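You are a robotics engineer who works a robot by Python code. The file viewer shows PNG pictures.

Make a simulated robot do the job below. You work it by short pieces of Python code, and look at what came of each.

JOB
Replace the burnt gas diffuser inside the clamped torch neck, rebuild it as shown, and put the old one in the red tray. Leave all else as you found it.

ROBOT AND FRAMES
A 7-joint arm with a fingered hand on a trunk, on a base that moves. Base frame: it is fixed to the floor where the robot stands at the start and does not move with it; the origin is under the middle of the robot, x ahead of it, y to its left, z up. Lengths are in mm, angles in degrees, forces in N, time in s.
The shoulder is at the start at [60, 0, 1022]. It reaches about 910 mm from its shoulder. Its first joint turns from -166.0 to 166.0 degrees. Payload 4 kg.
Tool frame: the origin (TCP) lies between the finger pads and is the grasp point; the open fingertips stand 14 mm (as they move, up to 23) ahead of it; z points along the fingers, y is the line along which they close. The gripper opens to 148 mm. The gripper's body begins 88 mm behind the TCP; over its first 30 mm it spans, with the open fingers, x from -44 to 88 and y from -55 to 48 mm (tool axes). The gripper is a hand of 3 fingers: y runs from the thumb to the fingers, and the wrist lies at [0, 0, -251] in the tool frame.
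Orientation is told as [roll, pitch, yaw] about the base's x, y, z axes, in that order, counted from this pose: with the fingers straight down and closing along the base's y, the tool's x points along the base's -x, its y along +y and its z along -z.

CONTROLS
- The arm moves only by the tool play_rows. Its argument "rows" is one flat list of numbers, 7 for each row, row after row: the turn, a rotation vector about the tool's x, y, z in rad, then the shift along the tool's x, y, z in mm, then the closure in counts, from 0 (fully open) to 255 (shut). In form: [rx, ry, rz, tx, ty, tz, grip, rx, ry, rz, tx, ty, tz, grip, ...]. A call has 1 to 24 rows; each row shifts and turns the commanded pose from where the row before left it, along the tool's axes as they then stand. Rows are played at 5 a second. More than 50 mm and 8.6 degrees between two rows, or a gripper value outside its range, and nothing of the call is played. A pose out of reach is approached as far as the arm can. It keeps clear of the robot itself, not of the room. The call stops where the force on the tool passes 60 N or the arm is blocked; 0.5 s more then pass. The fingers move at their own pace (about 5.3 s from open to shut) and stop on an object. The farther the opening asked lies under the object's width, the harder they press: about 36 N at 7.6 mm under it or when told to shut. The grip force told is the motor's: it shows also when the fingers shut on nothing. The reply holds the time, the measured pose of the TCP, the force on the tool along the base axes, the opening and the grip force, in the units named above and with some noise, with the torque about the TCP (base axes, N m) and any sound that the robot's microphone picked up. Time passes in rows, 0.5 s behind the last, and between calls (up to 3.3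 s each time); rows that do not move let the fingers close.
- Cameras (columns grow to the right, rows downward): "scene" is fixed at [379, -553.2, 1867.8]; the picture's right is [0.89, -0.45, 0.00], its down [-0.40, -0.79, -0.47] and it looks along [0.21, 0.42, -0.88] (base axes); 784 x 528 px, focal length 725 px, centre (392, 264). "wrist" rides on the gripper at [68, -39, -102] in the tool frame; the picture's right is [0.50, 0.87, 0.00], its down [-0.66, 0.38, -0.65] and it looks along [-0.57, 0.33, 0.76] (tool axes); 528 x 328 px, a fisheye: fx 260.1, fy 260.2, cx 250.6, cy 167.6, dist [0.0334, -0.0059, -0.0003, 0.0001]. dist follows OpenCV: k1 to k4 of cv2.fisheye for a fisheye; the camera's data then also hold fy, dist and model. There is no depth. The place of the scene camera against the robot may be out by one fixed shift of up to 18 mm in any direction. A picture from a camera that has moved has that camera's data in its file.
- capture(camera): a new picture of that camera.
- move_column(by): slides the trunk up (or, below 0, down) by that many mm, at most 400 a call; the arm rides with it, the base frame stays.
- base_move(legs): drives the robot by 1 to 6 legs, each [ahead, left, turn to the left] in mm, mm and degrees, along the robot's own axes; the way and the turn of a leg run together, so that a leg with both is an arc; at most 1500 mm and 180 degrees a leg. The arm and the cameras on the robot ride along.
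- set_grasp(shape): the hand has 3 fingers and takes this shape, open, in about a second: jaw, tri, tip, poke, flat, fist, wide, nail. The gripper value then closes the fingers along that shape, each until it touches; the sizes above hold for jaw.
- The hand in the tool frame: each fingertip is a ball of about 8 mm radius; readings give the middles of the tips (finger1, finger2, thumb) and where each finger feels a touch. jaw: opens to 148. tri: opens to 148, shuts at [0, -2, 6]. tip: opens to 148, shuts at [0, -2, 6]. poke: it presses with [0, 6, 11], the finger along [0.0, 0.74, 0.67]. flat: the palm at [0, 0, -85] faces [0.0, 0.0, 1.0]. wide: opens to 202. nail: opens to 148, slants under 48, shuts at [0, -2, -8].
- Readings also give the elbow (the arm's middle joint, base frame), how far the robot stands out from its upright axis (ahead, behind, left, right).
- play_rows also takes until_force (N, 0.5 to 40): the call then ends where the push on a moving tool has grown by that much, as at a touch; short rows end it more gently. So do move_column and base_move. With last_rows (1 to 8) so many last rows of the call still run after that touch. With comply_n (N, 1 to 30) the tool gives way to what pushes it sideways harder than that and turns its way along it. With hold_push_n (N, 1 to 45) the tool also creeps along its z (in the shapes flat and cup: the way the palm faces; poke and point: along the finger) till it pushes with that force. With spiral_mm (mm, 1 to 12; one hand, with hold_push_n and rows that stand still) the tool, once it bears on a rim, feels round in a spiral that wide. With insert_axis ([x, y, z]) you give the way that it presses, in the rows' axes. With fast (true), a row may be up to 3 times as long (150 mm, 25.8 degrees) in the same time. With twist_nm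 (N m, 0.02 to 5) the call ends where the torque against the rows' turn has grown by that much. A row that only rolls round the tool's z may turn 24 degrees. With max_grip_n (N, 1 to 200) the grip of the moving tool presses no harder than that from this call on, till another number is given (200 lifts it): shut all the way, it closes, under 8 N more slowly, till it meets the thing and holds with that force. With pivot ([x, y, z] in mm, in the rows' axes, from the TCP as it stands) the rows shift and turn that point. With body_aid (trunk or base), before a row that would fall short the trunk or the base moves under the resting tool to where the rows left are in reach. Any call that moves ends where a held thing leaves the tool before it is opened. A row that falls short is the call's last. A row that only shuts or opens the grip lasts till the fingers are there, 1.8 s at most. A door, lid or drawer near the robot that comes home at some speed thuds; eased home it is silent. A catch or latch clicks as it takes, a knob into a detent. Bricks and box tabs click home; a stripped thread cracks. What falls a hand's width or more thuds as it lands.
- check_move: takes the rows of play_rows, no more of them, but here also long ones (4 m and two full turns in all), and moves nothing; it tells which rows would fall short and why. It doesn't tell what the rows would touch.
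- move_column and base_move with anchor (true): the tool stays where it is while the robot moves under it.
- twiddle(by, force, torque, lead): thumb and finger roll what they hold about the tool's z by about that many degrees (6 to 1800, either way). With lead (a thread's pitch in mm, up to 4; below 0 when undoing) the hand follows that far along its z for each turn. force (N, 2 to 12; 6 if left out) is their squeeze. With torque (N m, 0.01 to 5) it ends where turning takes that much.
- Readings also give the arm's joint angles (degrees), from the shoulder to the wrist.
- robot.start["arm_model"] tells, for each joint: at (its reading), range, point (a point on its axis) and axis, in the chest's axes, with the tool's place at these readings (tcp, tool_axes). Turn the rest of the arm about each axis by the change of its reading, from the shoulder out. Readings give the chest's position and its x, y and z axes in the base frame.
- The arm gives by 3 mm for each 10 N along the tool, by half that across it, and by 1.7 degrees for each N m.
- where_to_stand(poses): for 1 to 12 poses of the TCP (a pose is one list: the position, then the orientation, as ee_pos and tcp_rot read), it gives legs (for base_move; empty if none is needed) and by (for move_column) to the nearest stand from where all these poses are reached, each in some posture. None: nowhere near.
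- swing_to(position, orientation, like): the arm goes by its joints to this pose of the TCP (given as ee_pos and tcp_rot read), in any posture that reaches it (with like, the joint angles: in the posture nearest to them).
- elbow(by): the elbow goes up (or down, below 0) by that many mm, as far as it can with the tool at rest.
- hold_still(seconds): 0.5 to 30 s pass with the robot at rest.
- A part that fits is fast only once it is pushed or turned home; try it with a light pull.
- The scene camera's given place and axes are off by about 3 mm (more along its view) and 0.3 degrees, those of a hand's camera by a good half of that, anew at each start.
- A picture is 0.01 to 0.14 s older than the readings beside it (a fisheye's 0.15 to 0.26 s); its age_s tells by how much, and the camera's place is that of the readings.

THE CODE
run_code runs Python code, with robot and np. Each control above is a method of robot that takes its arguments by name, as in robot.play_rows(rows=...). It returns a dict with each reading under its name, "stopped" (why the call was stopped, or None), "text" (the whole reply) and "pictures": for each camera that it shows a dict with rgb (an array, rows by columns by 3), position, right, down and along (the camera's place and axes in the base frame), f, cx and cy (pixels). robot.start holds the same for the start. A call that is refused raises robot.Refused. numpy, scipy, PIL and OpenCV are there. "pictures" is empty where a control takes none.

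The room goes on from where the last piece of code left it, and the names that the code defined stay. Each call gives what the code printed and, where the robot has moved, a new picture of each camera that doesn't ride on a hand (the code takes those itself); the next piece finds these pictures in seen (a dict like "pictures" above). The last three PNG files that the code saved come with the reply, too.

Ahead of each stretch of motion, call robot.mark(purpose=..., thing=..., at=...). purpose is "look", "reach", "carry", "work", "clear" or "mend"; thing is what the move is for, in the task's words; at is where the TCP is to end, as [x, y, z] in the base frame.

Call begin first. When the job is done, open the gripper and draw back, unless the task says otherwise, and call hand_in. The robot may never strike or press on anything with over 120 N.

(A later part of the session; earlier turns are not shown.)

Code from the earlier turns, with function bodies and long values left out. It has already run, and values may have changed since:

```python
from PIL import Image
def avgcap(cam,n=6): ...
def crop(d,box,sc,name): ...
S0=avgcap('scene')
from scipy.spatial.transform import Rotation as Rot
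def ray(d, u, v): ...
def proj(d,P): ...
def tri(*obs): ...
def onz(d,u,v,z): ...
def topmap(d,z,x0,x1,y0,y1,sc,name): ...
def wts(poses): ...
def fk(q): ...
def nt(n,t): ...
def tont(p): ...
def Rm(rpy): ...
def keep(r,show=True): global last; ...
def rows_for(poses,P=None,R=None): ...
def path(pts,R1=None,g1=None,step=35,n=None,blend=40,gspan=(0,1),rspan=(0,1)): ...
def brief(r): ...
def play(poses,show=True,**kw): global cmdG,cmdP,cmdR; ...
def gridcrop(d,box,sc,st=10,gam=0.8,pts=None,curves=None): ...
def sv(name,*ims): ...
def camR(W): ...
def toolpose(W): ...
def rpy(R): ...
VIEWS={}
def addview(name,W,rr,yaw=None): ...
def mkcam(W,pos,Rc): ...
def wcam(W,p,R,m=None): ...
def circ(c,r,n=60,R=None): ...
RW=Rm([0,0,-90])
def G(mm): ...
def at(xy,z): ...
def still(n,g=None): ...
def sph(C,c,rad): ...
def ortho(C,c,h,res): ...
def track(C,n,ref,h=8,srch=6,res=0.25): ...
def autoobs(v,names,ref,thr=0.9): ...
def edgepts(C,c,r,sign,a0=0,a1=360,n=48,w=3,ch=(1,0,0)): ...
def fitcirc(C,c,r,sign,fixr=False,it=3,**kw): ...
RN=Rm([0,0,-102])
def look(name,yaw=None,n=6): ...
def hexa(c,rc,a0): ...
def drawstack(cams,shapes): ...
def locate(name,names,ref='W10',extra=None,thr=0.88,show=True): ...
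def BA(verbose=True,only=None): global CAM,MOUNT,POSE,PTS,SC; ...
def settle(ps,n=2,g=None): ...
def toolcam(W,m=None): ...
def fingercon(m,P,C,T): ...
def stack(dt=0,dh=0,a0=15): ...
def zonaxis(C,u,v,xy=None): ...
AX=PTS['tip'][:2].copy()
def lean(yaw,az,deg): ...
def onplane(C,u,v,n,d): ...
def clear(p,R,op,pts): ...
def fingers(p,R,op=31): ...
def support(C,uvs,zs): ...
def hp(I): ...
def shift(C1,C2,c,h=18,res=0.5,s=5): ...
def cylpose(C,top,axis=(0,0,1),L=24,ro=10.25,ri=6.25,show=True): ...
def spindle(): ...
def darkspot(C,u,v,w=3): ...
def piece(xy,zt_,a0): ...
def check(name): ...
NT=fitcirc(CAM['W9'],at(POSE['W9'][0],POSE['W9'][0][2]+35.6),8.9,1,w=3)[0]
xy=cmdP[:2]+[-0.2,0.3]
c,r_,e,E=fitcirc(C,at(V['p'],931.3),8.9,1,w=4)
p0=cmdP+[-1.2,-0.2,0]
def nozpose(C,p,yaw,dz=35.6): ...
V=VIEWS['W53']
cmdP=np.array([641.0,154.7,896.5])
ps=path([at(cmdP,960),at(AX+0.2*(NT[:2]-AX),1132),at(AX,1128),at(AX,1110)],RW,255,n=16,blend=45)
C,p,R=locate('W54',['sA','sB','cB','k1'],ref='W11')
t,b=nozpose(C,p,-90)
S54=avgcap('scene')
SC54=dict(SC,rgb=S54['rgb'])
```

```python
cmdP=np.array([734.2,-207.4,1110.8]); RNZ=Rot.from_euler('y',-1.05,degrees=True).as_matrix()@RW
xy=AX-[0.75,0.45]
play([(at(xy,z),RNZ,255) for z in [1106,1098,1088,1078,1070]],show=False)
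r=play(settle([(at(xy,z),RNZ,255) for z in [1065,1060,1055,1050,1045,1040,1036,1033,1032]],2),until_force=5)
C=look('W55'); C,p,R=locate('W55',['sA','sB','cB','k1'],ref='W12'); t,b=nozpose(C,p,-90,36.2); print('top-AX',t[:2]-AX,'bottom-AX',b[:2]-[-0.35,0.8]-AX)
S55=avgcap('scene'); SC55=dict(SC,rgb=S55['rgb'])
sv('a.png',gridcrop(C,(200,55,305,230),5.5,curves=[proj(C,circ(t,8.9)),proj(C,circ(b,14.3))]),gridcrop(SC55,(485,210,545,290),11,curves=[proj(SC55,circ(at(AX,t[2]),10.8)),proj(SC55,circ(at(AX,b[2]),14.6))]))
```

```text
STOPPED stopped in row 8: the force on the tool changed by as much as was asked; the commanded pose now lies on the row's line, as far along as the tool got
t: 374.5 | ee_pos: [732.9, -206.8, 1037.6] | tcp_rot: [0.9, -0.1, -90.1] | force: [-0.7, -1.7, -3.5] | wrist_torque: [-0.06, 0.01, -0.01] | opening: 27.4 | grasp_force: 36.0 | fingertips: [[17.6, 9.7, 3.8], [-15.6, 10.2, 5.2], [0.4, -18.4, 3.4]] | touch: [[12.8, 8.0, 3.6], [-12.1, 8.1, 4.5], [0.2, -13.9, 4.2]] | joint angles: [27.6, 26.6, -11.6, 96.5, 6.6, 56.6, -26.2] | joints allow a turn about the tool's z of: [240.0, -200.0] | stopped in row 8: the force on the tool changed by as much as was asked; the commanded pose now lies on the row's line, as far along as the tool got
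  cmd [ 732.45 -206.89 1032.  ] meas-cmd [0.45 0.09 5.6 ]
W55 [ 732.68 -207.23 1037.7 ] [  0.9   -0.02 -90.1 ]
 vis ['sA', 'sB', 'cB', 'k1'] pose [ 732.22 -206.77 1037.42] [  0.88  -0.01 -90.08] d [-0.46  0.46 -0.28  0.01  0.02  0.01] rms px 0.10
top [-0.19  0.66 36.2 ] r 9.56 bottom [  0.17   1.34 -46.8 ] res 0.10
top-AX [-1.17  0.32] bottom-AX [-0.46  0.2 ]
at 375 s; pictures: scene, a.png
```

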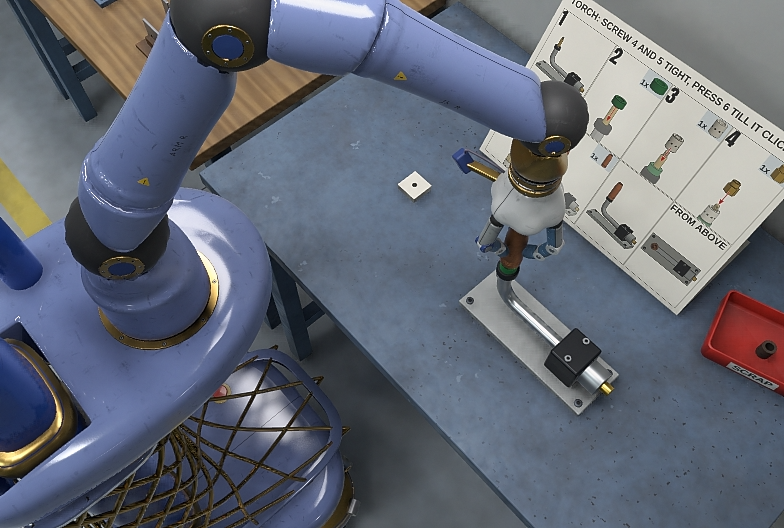

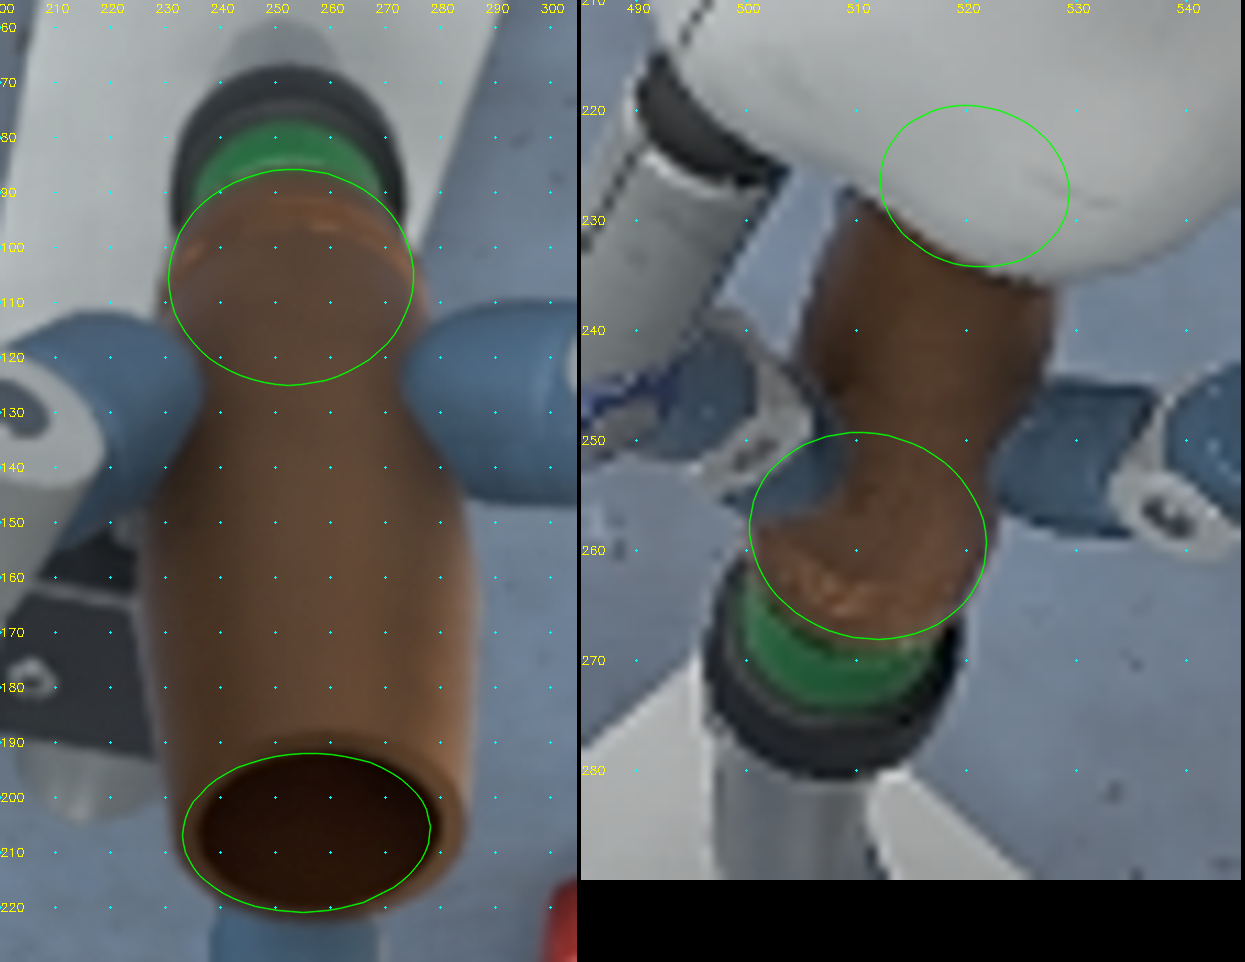

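```python
robot.mark(purpose='work',thing='nozzle',at=[*xy.tolist(),1015])
cmdP=at(xy,1037.3)
r=play([(at(xy+[0.1,0],z),RNZ,255) for z in np.r_[np.arange(1035,1018,-2.5),np.arange(1018,1003,-1.5)]],until_force=30)
C=look('W56'); C,p,R=locate('W56',['sA','sB','cB','k1'],ref='W5')
def nozz(C,p):
    g=fitcirc(C,at(AX,PTS['noz'][2]),8.85,1,w=6,fixr=True); uv=proj(C,g[0])[0]; z=zonaxis(C,*uv); print('nozzle top above first height %.2f off %.2f res %.2f'%(z[0]-PTS['noz'][2],z[1],g[2]))
nozz(C,p)
S56=avgcap('scene'); SC56=dict(SC,rgb=S56['rgb'])
sv('a.png',gridcrop(C,(200,55,305,235),5,curves=[proj(C,circ(PTS['noz'],8.9))]),gridcrop(CAM['W5'],(200,55,305,235),5),gridcrop(SC56,(490,220,535,290),10))
```

```text
t: 378.3 | ee_pos: [732.4, -207.3, 1015.1] | tcp_rot: [1.2, -0.1, -90.1] | force: [-0.7, 0.0, 19.4] | wrist_torque: [-0.02, 0.05, 0.02] | opening: 27.7 | grasp_force: 36.4 | fingertips: [[17.6, 9.7, 3.8], [-15.0, 9.8, 3.6], [0.4, -18.4, 3.4]] | touch: [[12.9, 8.6, 4.2], [-11.9, 7.3, 4.0], [-0.3, -13.9, 4.5]] | joint angles: [28.0, 28.6, -11.2, 98.0, 7.1, 53.0, -26.7] | joints allow a turn about the tool's z of: [240.0, -200.0] | heard: snap
  cmd [ 732.55 -206.89 1004.5 ] meas-cmd [-0.15 -0.41 10.6 ]
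W56 [ 732.69 -207.48 1015.3 ] [  1.2   -0.13 -90.1 ]
 vis ['sA', 'sB', 'cB', 'k1'] pose [ 732.79 -206.9  1015.1 ] [  1.2   -0.11 -90.09] d [ 0.1   0.59 -0.2   0.02  0.    0.01] rms px 0.08
nozzle top above first height 0.65 off 0.46 res 0.04
at 378 s; pictures: scene, a.png
```

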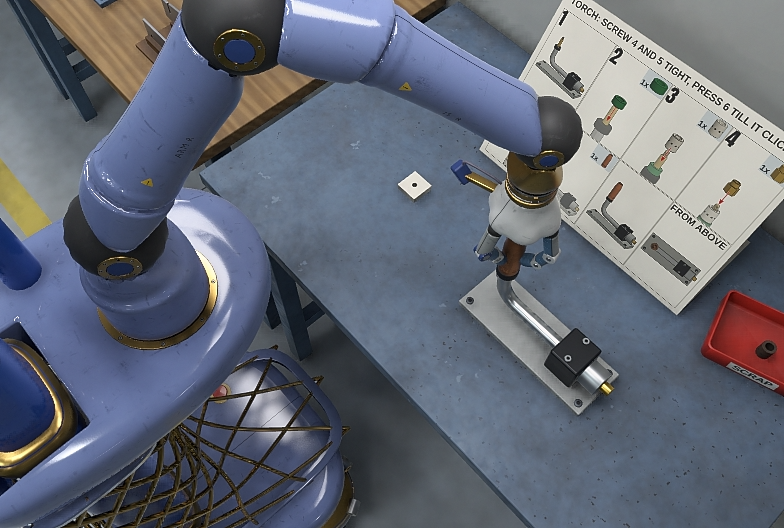

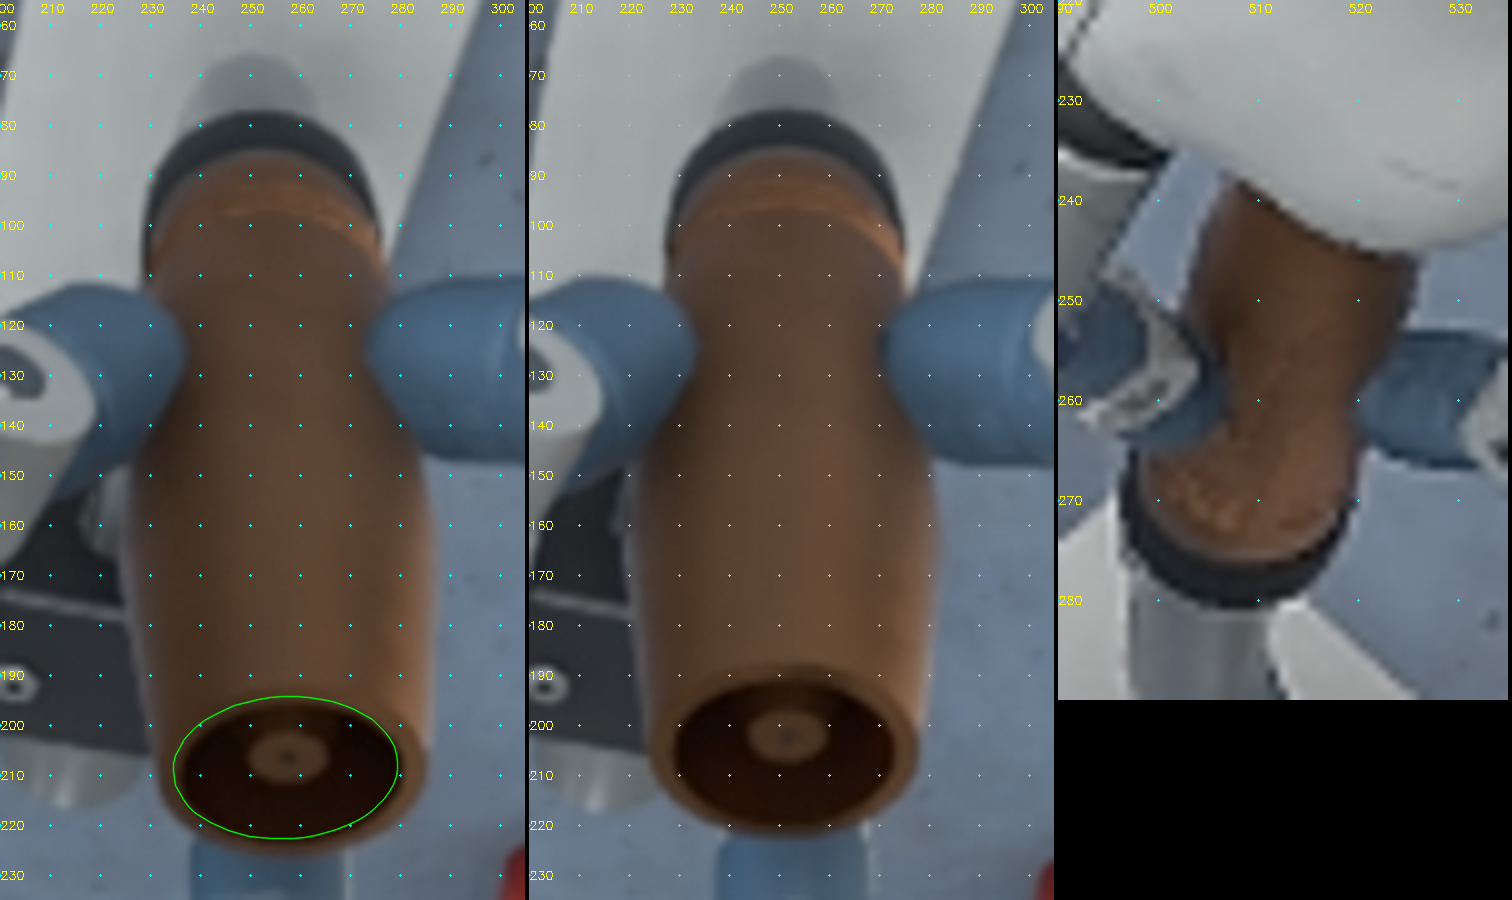

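```python
xy=cmdP[:2].copy()
r=play(settle([(at(xy,z),RNZ,255) for z in [1007.5,1010.5,1012.5]],2))
for i in range(6):
    fz=r['mean force'][2]
    if fz<-3.6: break
    r=play(settle([(cmdP+[0,0,float(np.clip((fz+4.5)/3.3,0.5,2.5))],RNZ,255)],2),show=False); print(cmdP[2],r['ee_pos'],r['mean force'],r.get('heard'))
C=look('W57'); C,p,R=locate('W57',['sA','sB','cB','k1'],ref='W5'); nozz(C,p)
sv('a.png',gridcrop(C,(200,55,305,235),5,curves=[proj(C,circ(PTS['noz'],8.9))]))
```

```text
t: 379.4 | ee_pos: [731.6, -207.3, 1015.6] | tcp_rot: [1.0, 0.0, -90.1] | force: [1.4, -2.5, 2.2] | mean force: [1.91, -1.56, 3.13] | wrist_torque: [-0.05, 0.0, -0.03] | opening: 27.2 | grasp_force: 36.1 | fingertips: [[17.6, 9.7, 3.8], [-15.5, 9.7, 5.2], [0.4, -18.4, 3.4]] | touch: [[12.9, 7.4, 4.8], [-11.7, 6.5, 3.7], [0.0, -13.9, 4.1]] | joint angles: [27.9, 28.3, -11.3, 98.0, 7.0, 53.3, -26.6] | joints allow a turn about the tool's z of: [240.0, -200.0]
  cmd [ 732.55 -206.89 1012.5 ] meas-cmd [-0.95 -0.41  3.1 ]
1014.8121212121212 [731.8, -207.2, 1015.9] [-0.9, -2.24, -1.51] None
1015.7181818181817 [731.9, -207.3, 1016.1] [-0.69, -1.46, -4.58] None
W57 [ 732.41 -206.99 1015.88] [  0.92   0.07 -90.09]
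 vis ['sA', 'sB', 'cB', 'k1'] pose [ 732.88 -207.12 1016.05] [  0.93   0.07 -90.08] d [ 0.46 -0.13  0.18 -0.01 -0.01  0.01] rms px 0.03
nozzle top above first height 0.25 off 0.07 res 0.06
at 381 s; pictures: scene, a.png
```

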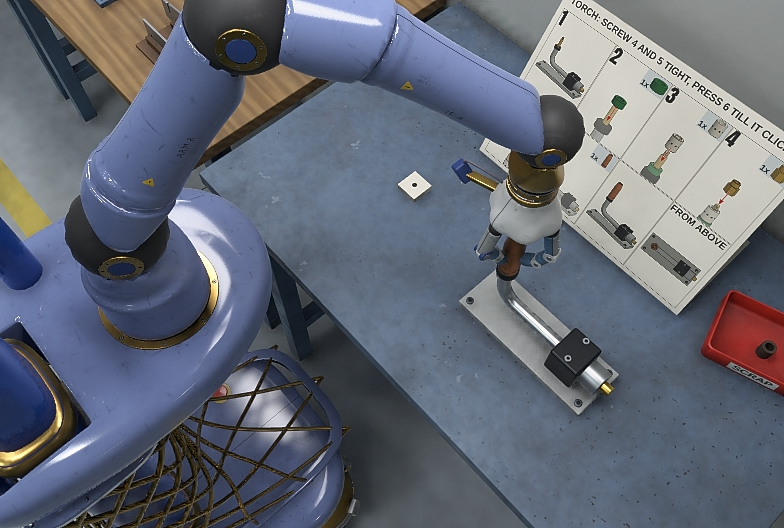

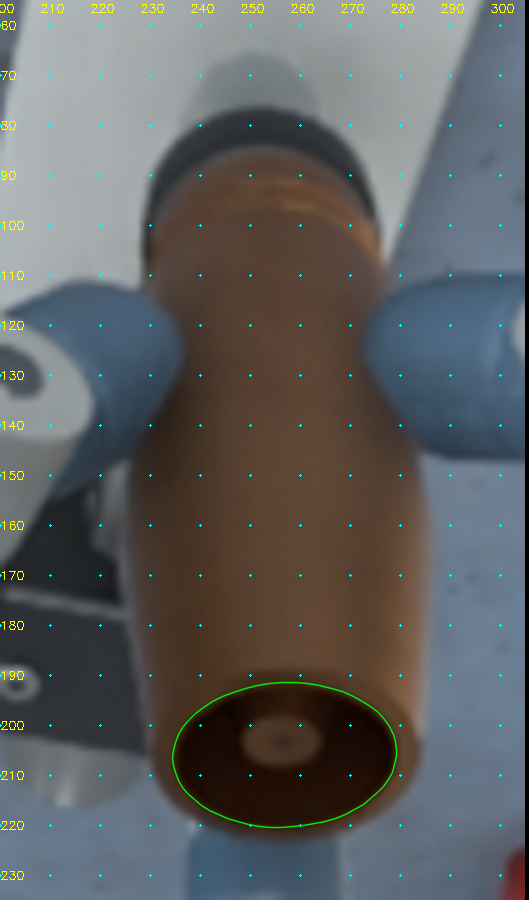

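```python
robot.mark(purpose='clear',thing='nozzle',at=[620,-130,1180])
p0=at(xy,1014.6)
play([(p0,RNZ,G(30)),(p0,RNZ,G(46))],show=False)
r=play(settle(path([at(xy,1125),[620,-130,1180]],RW,0,n=14,blend=45),3))
C=look('W58',-90); S58=avgcap('scene',10); SC58=dict(SC,rgb=S58['rgb'])
sv('a.png',gridcrop(SC,(490,222,535,288),13),gridcrop(SC58,(490,222,535,288),13))
sv('w.png',gridcrop(C,(0,0,528,328),2.5,st=50))
d=np.abs(S58['rgb'].astype(float)*S0['rgb'][400:500,560:760].mean()/S58['rgb'][400:500,560:760].mean()-S0['rgb']).max(2)
Image.fromarray(np.clip(d*4,0,255).astype(np.uint8)).resize((1176,792)).save('b.png')
```

```text
t: 385.6 | ee_pos: [619.1, -129.5, 1182.6] | tcp_rot: [0.1, 0.1, -90.3] | force: [-0.8, -0.6, 0.7] | mean force: [0.22, 0.19, -0.14] | wrist_torque: [0.05, 0.0, 0.01] | opening: 147.9 | grasp_force: 0.1 | fingertips: [[71.2, 41.1, 5.7], [-70.8, 40.5, 5.6], [-0.5, -81.6, 6.6]] | joint angles: [20.9, -2.0, -10.0, 107.4, -0.4, 74.5, -15.3] | joints allow a turn about the tool's z of: [180.0, -150.0]
  cmd [ 620. -130. 1180.] meas-cmd [-0.9  0.5  2.6]
W58 [ 619.38 -129.53 1182.54] [  0.02   0.03 -90.13]
at 386 s; pictures: scene, a.png, w.png, b.png
```

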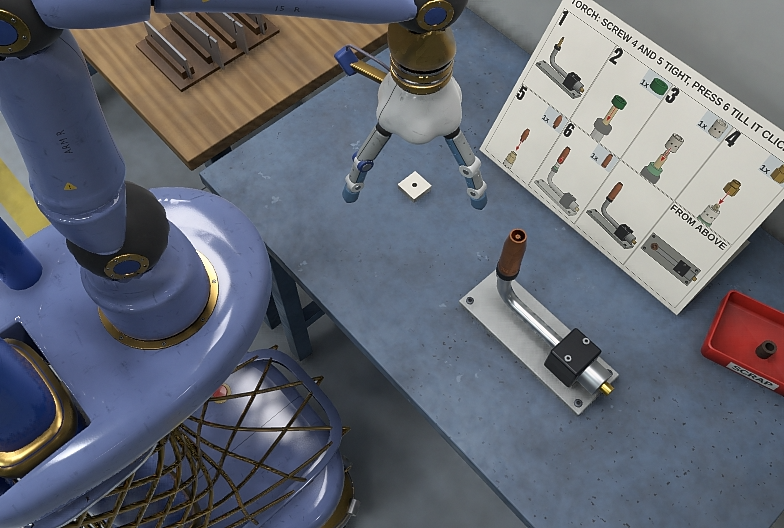

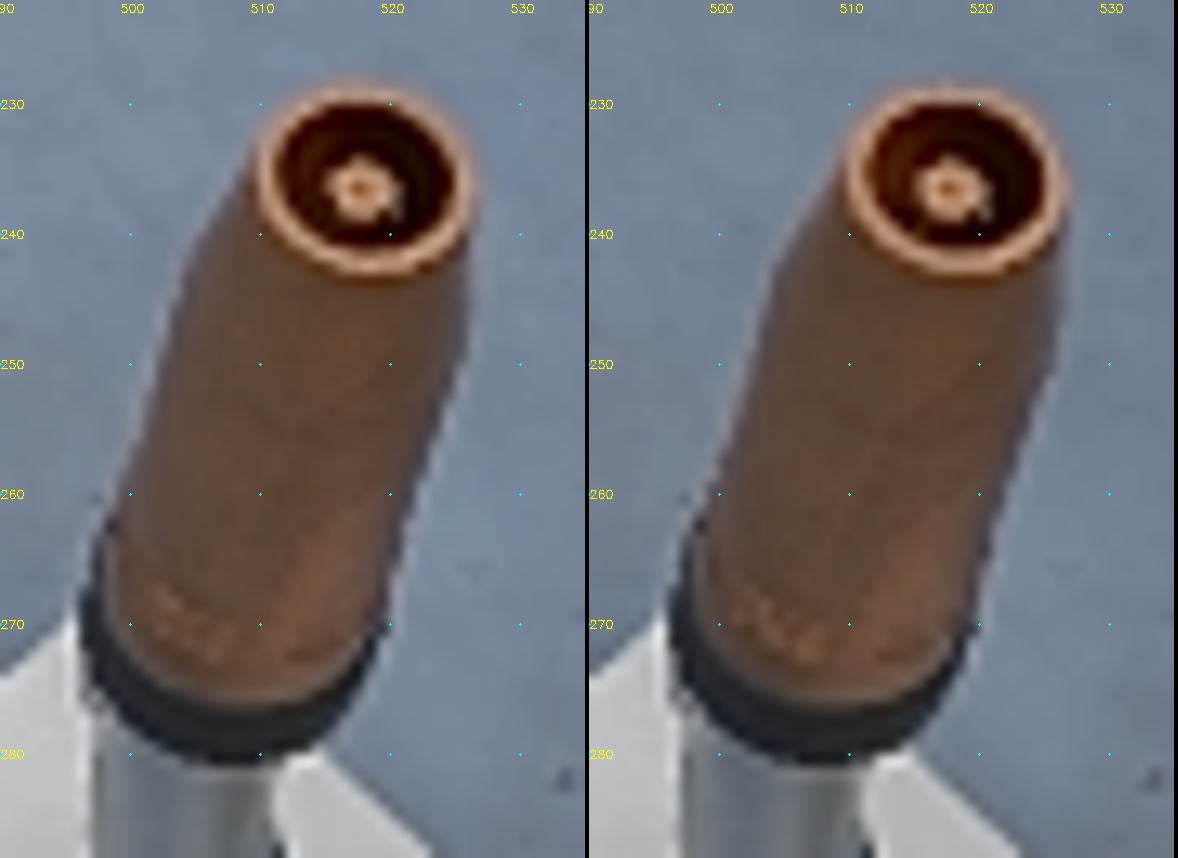

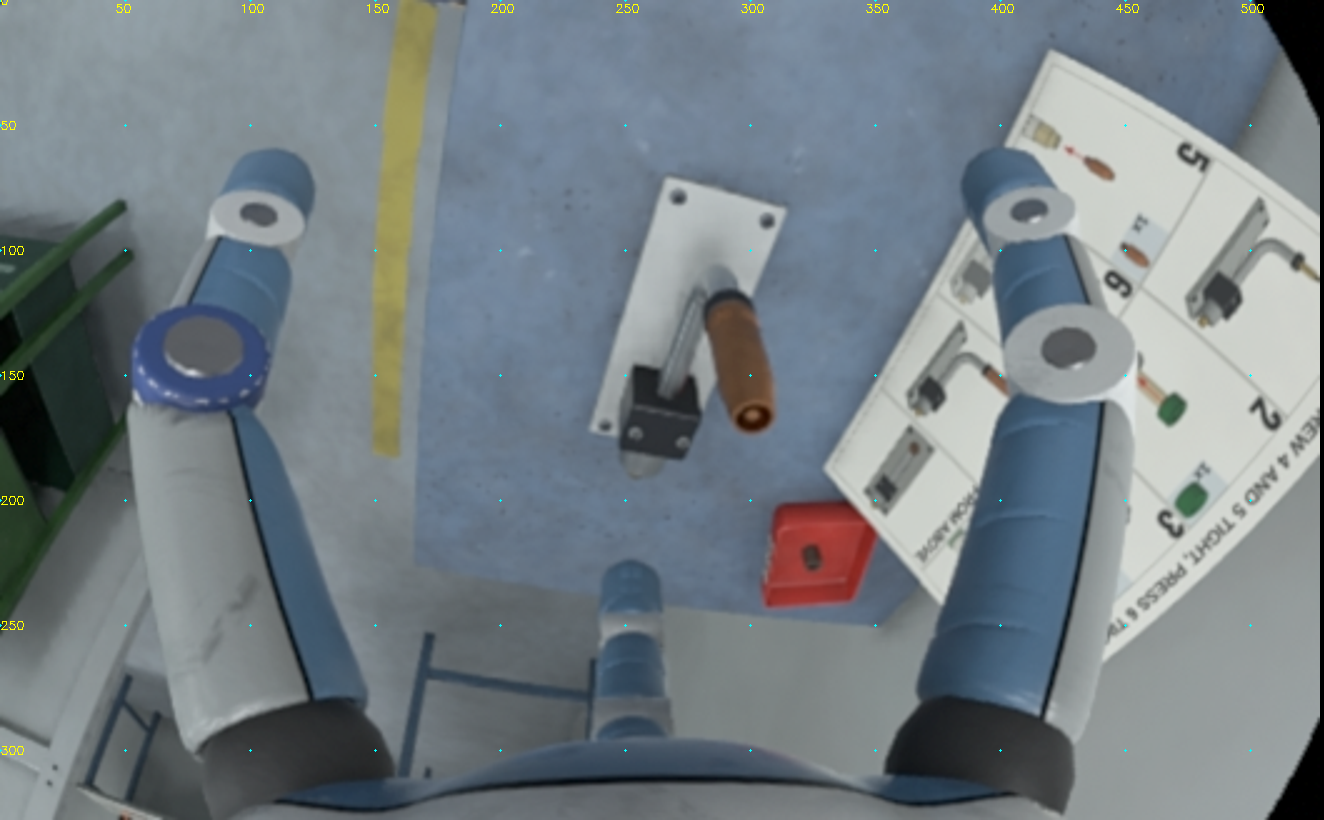

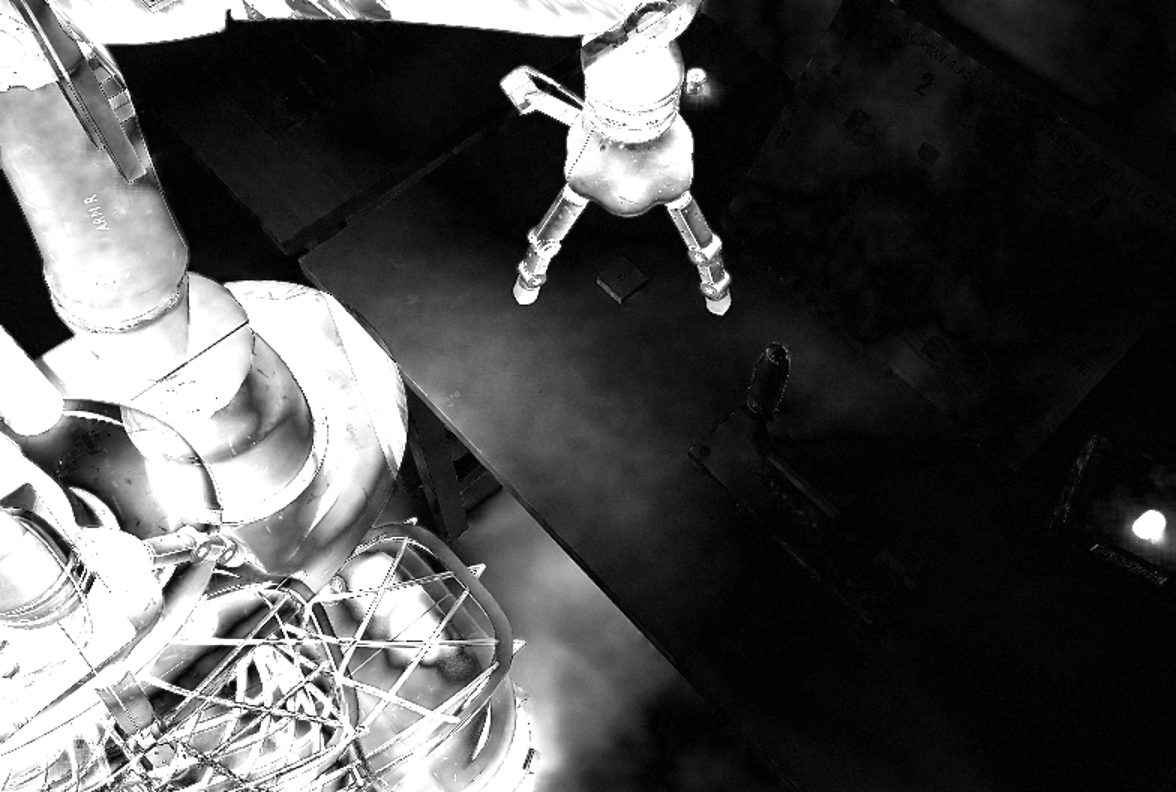

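Request:
hand_in()

```text
Handed in.
```

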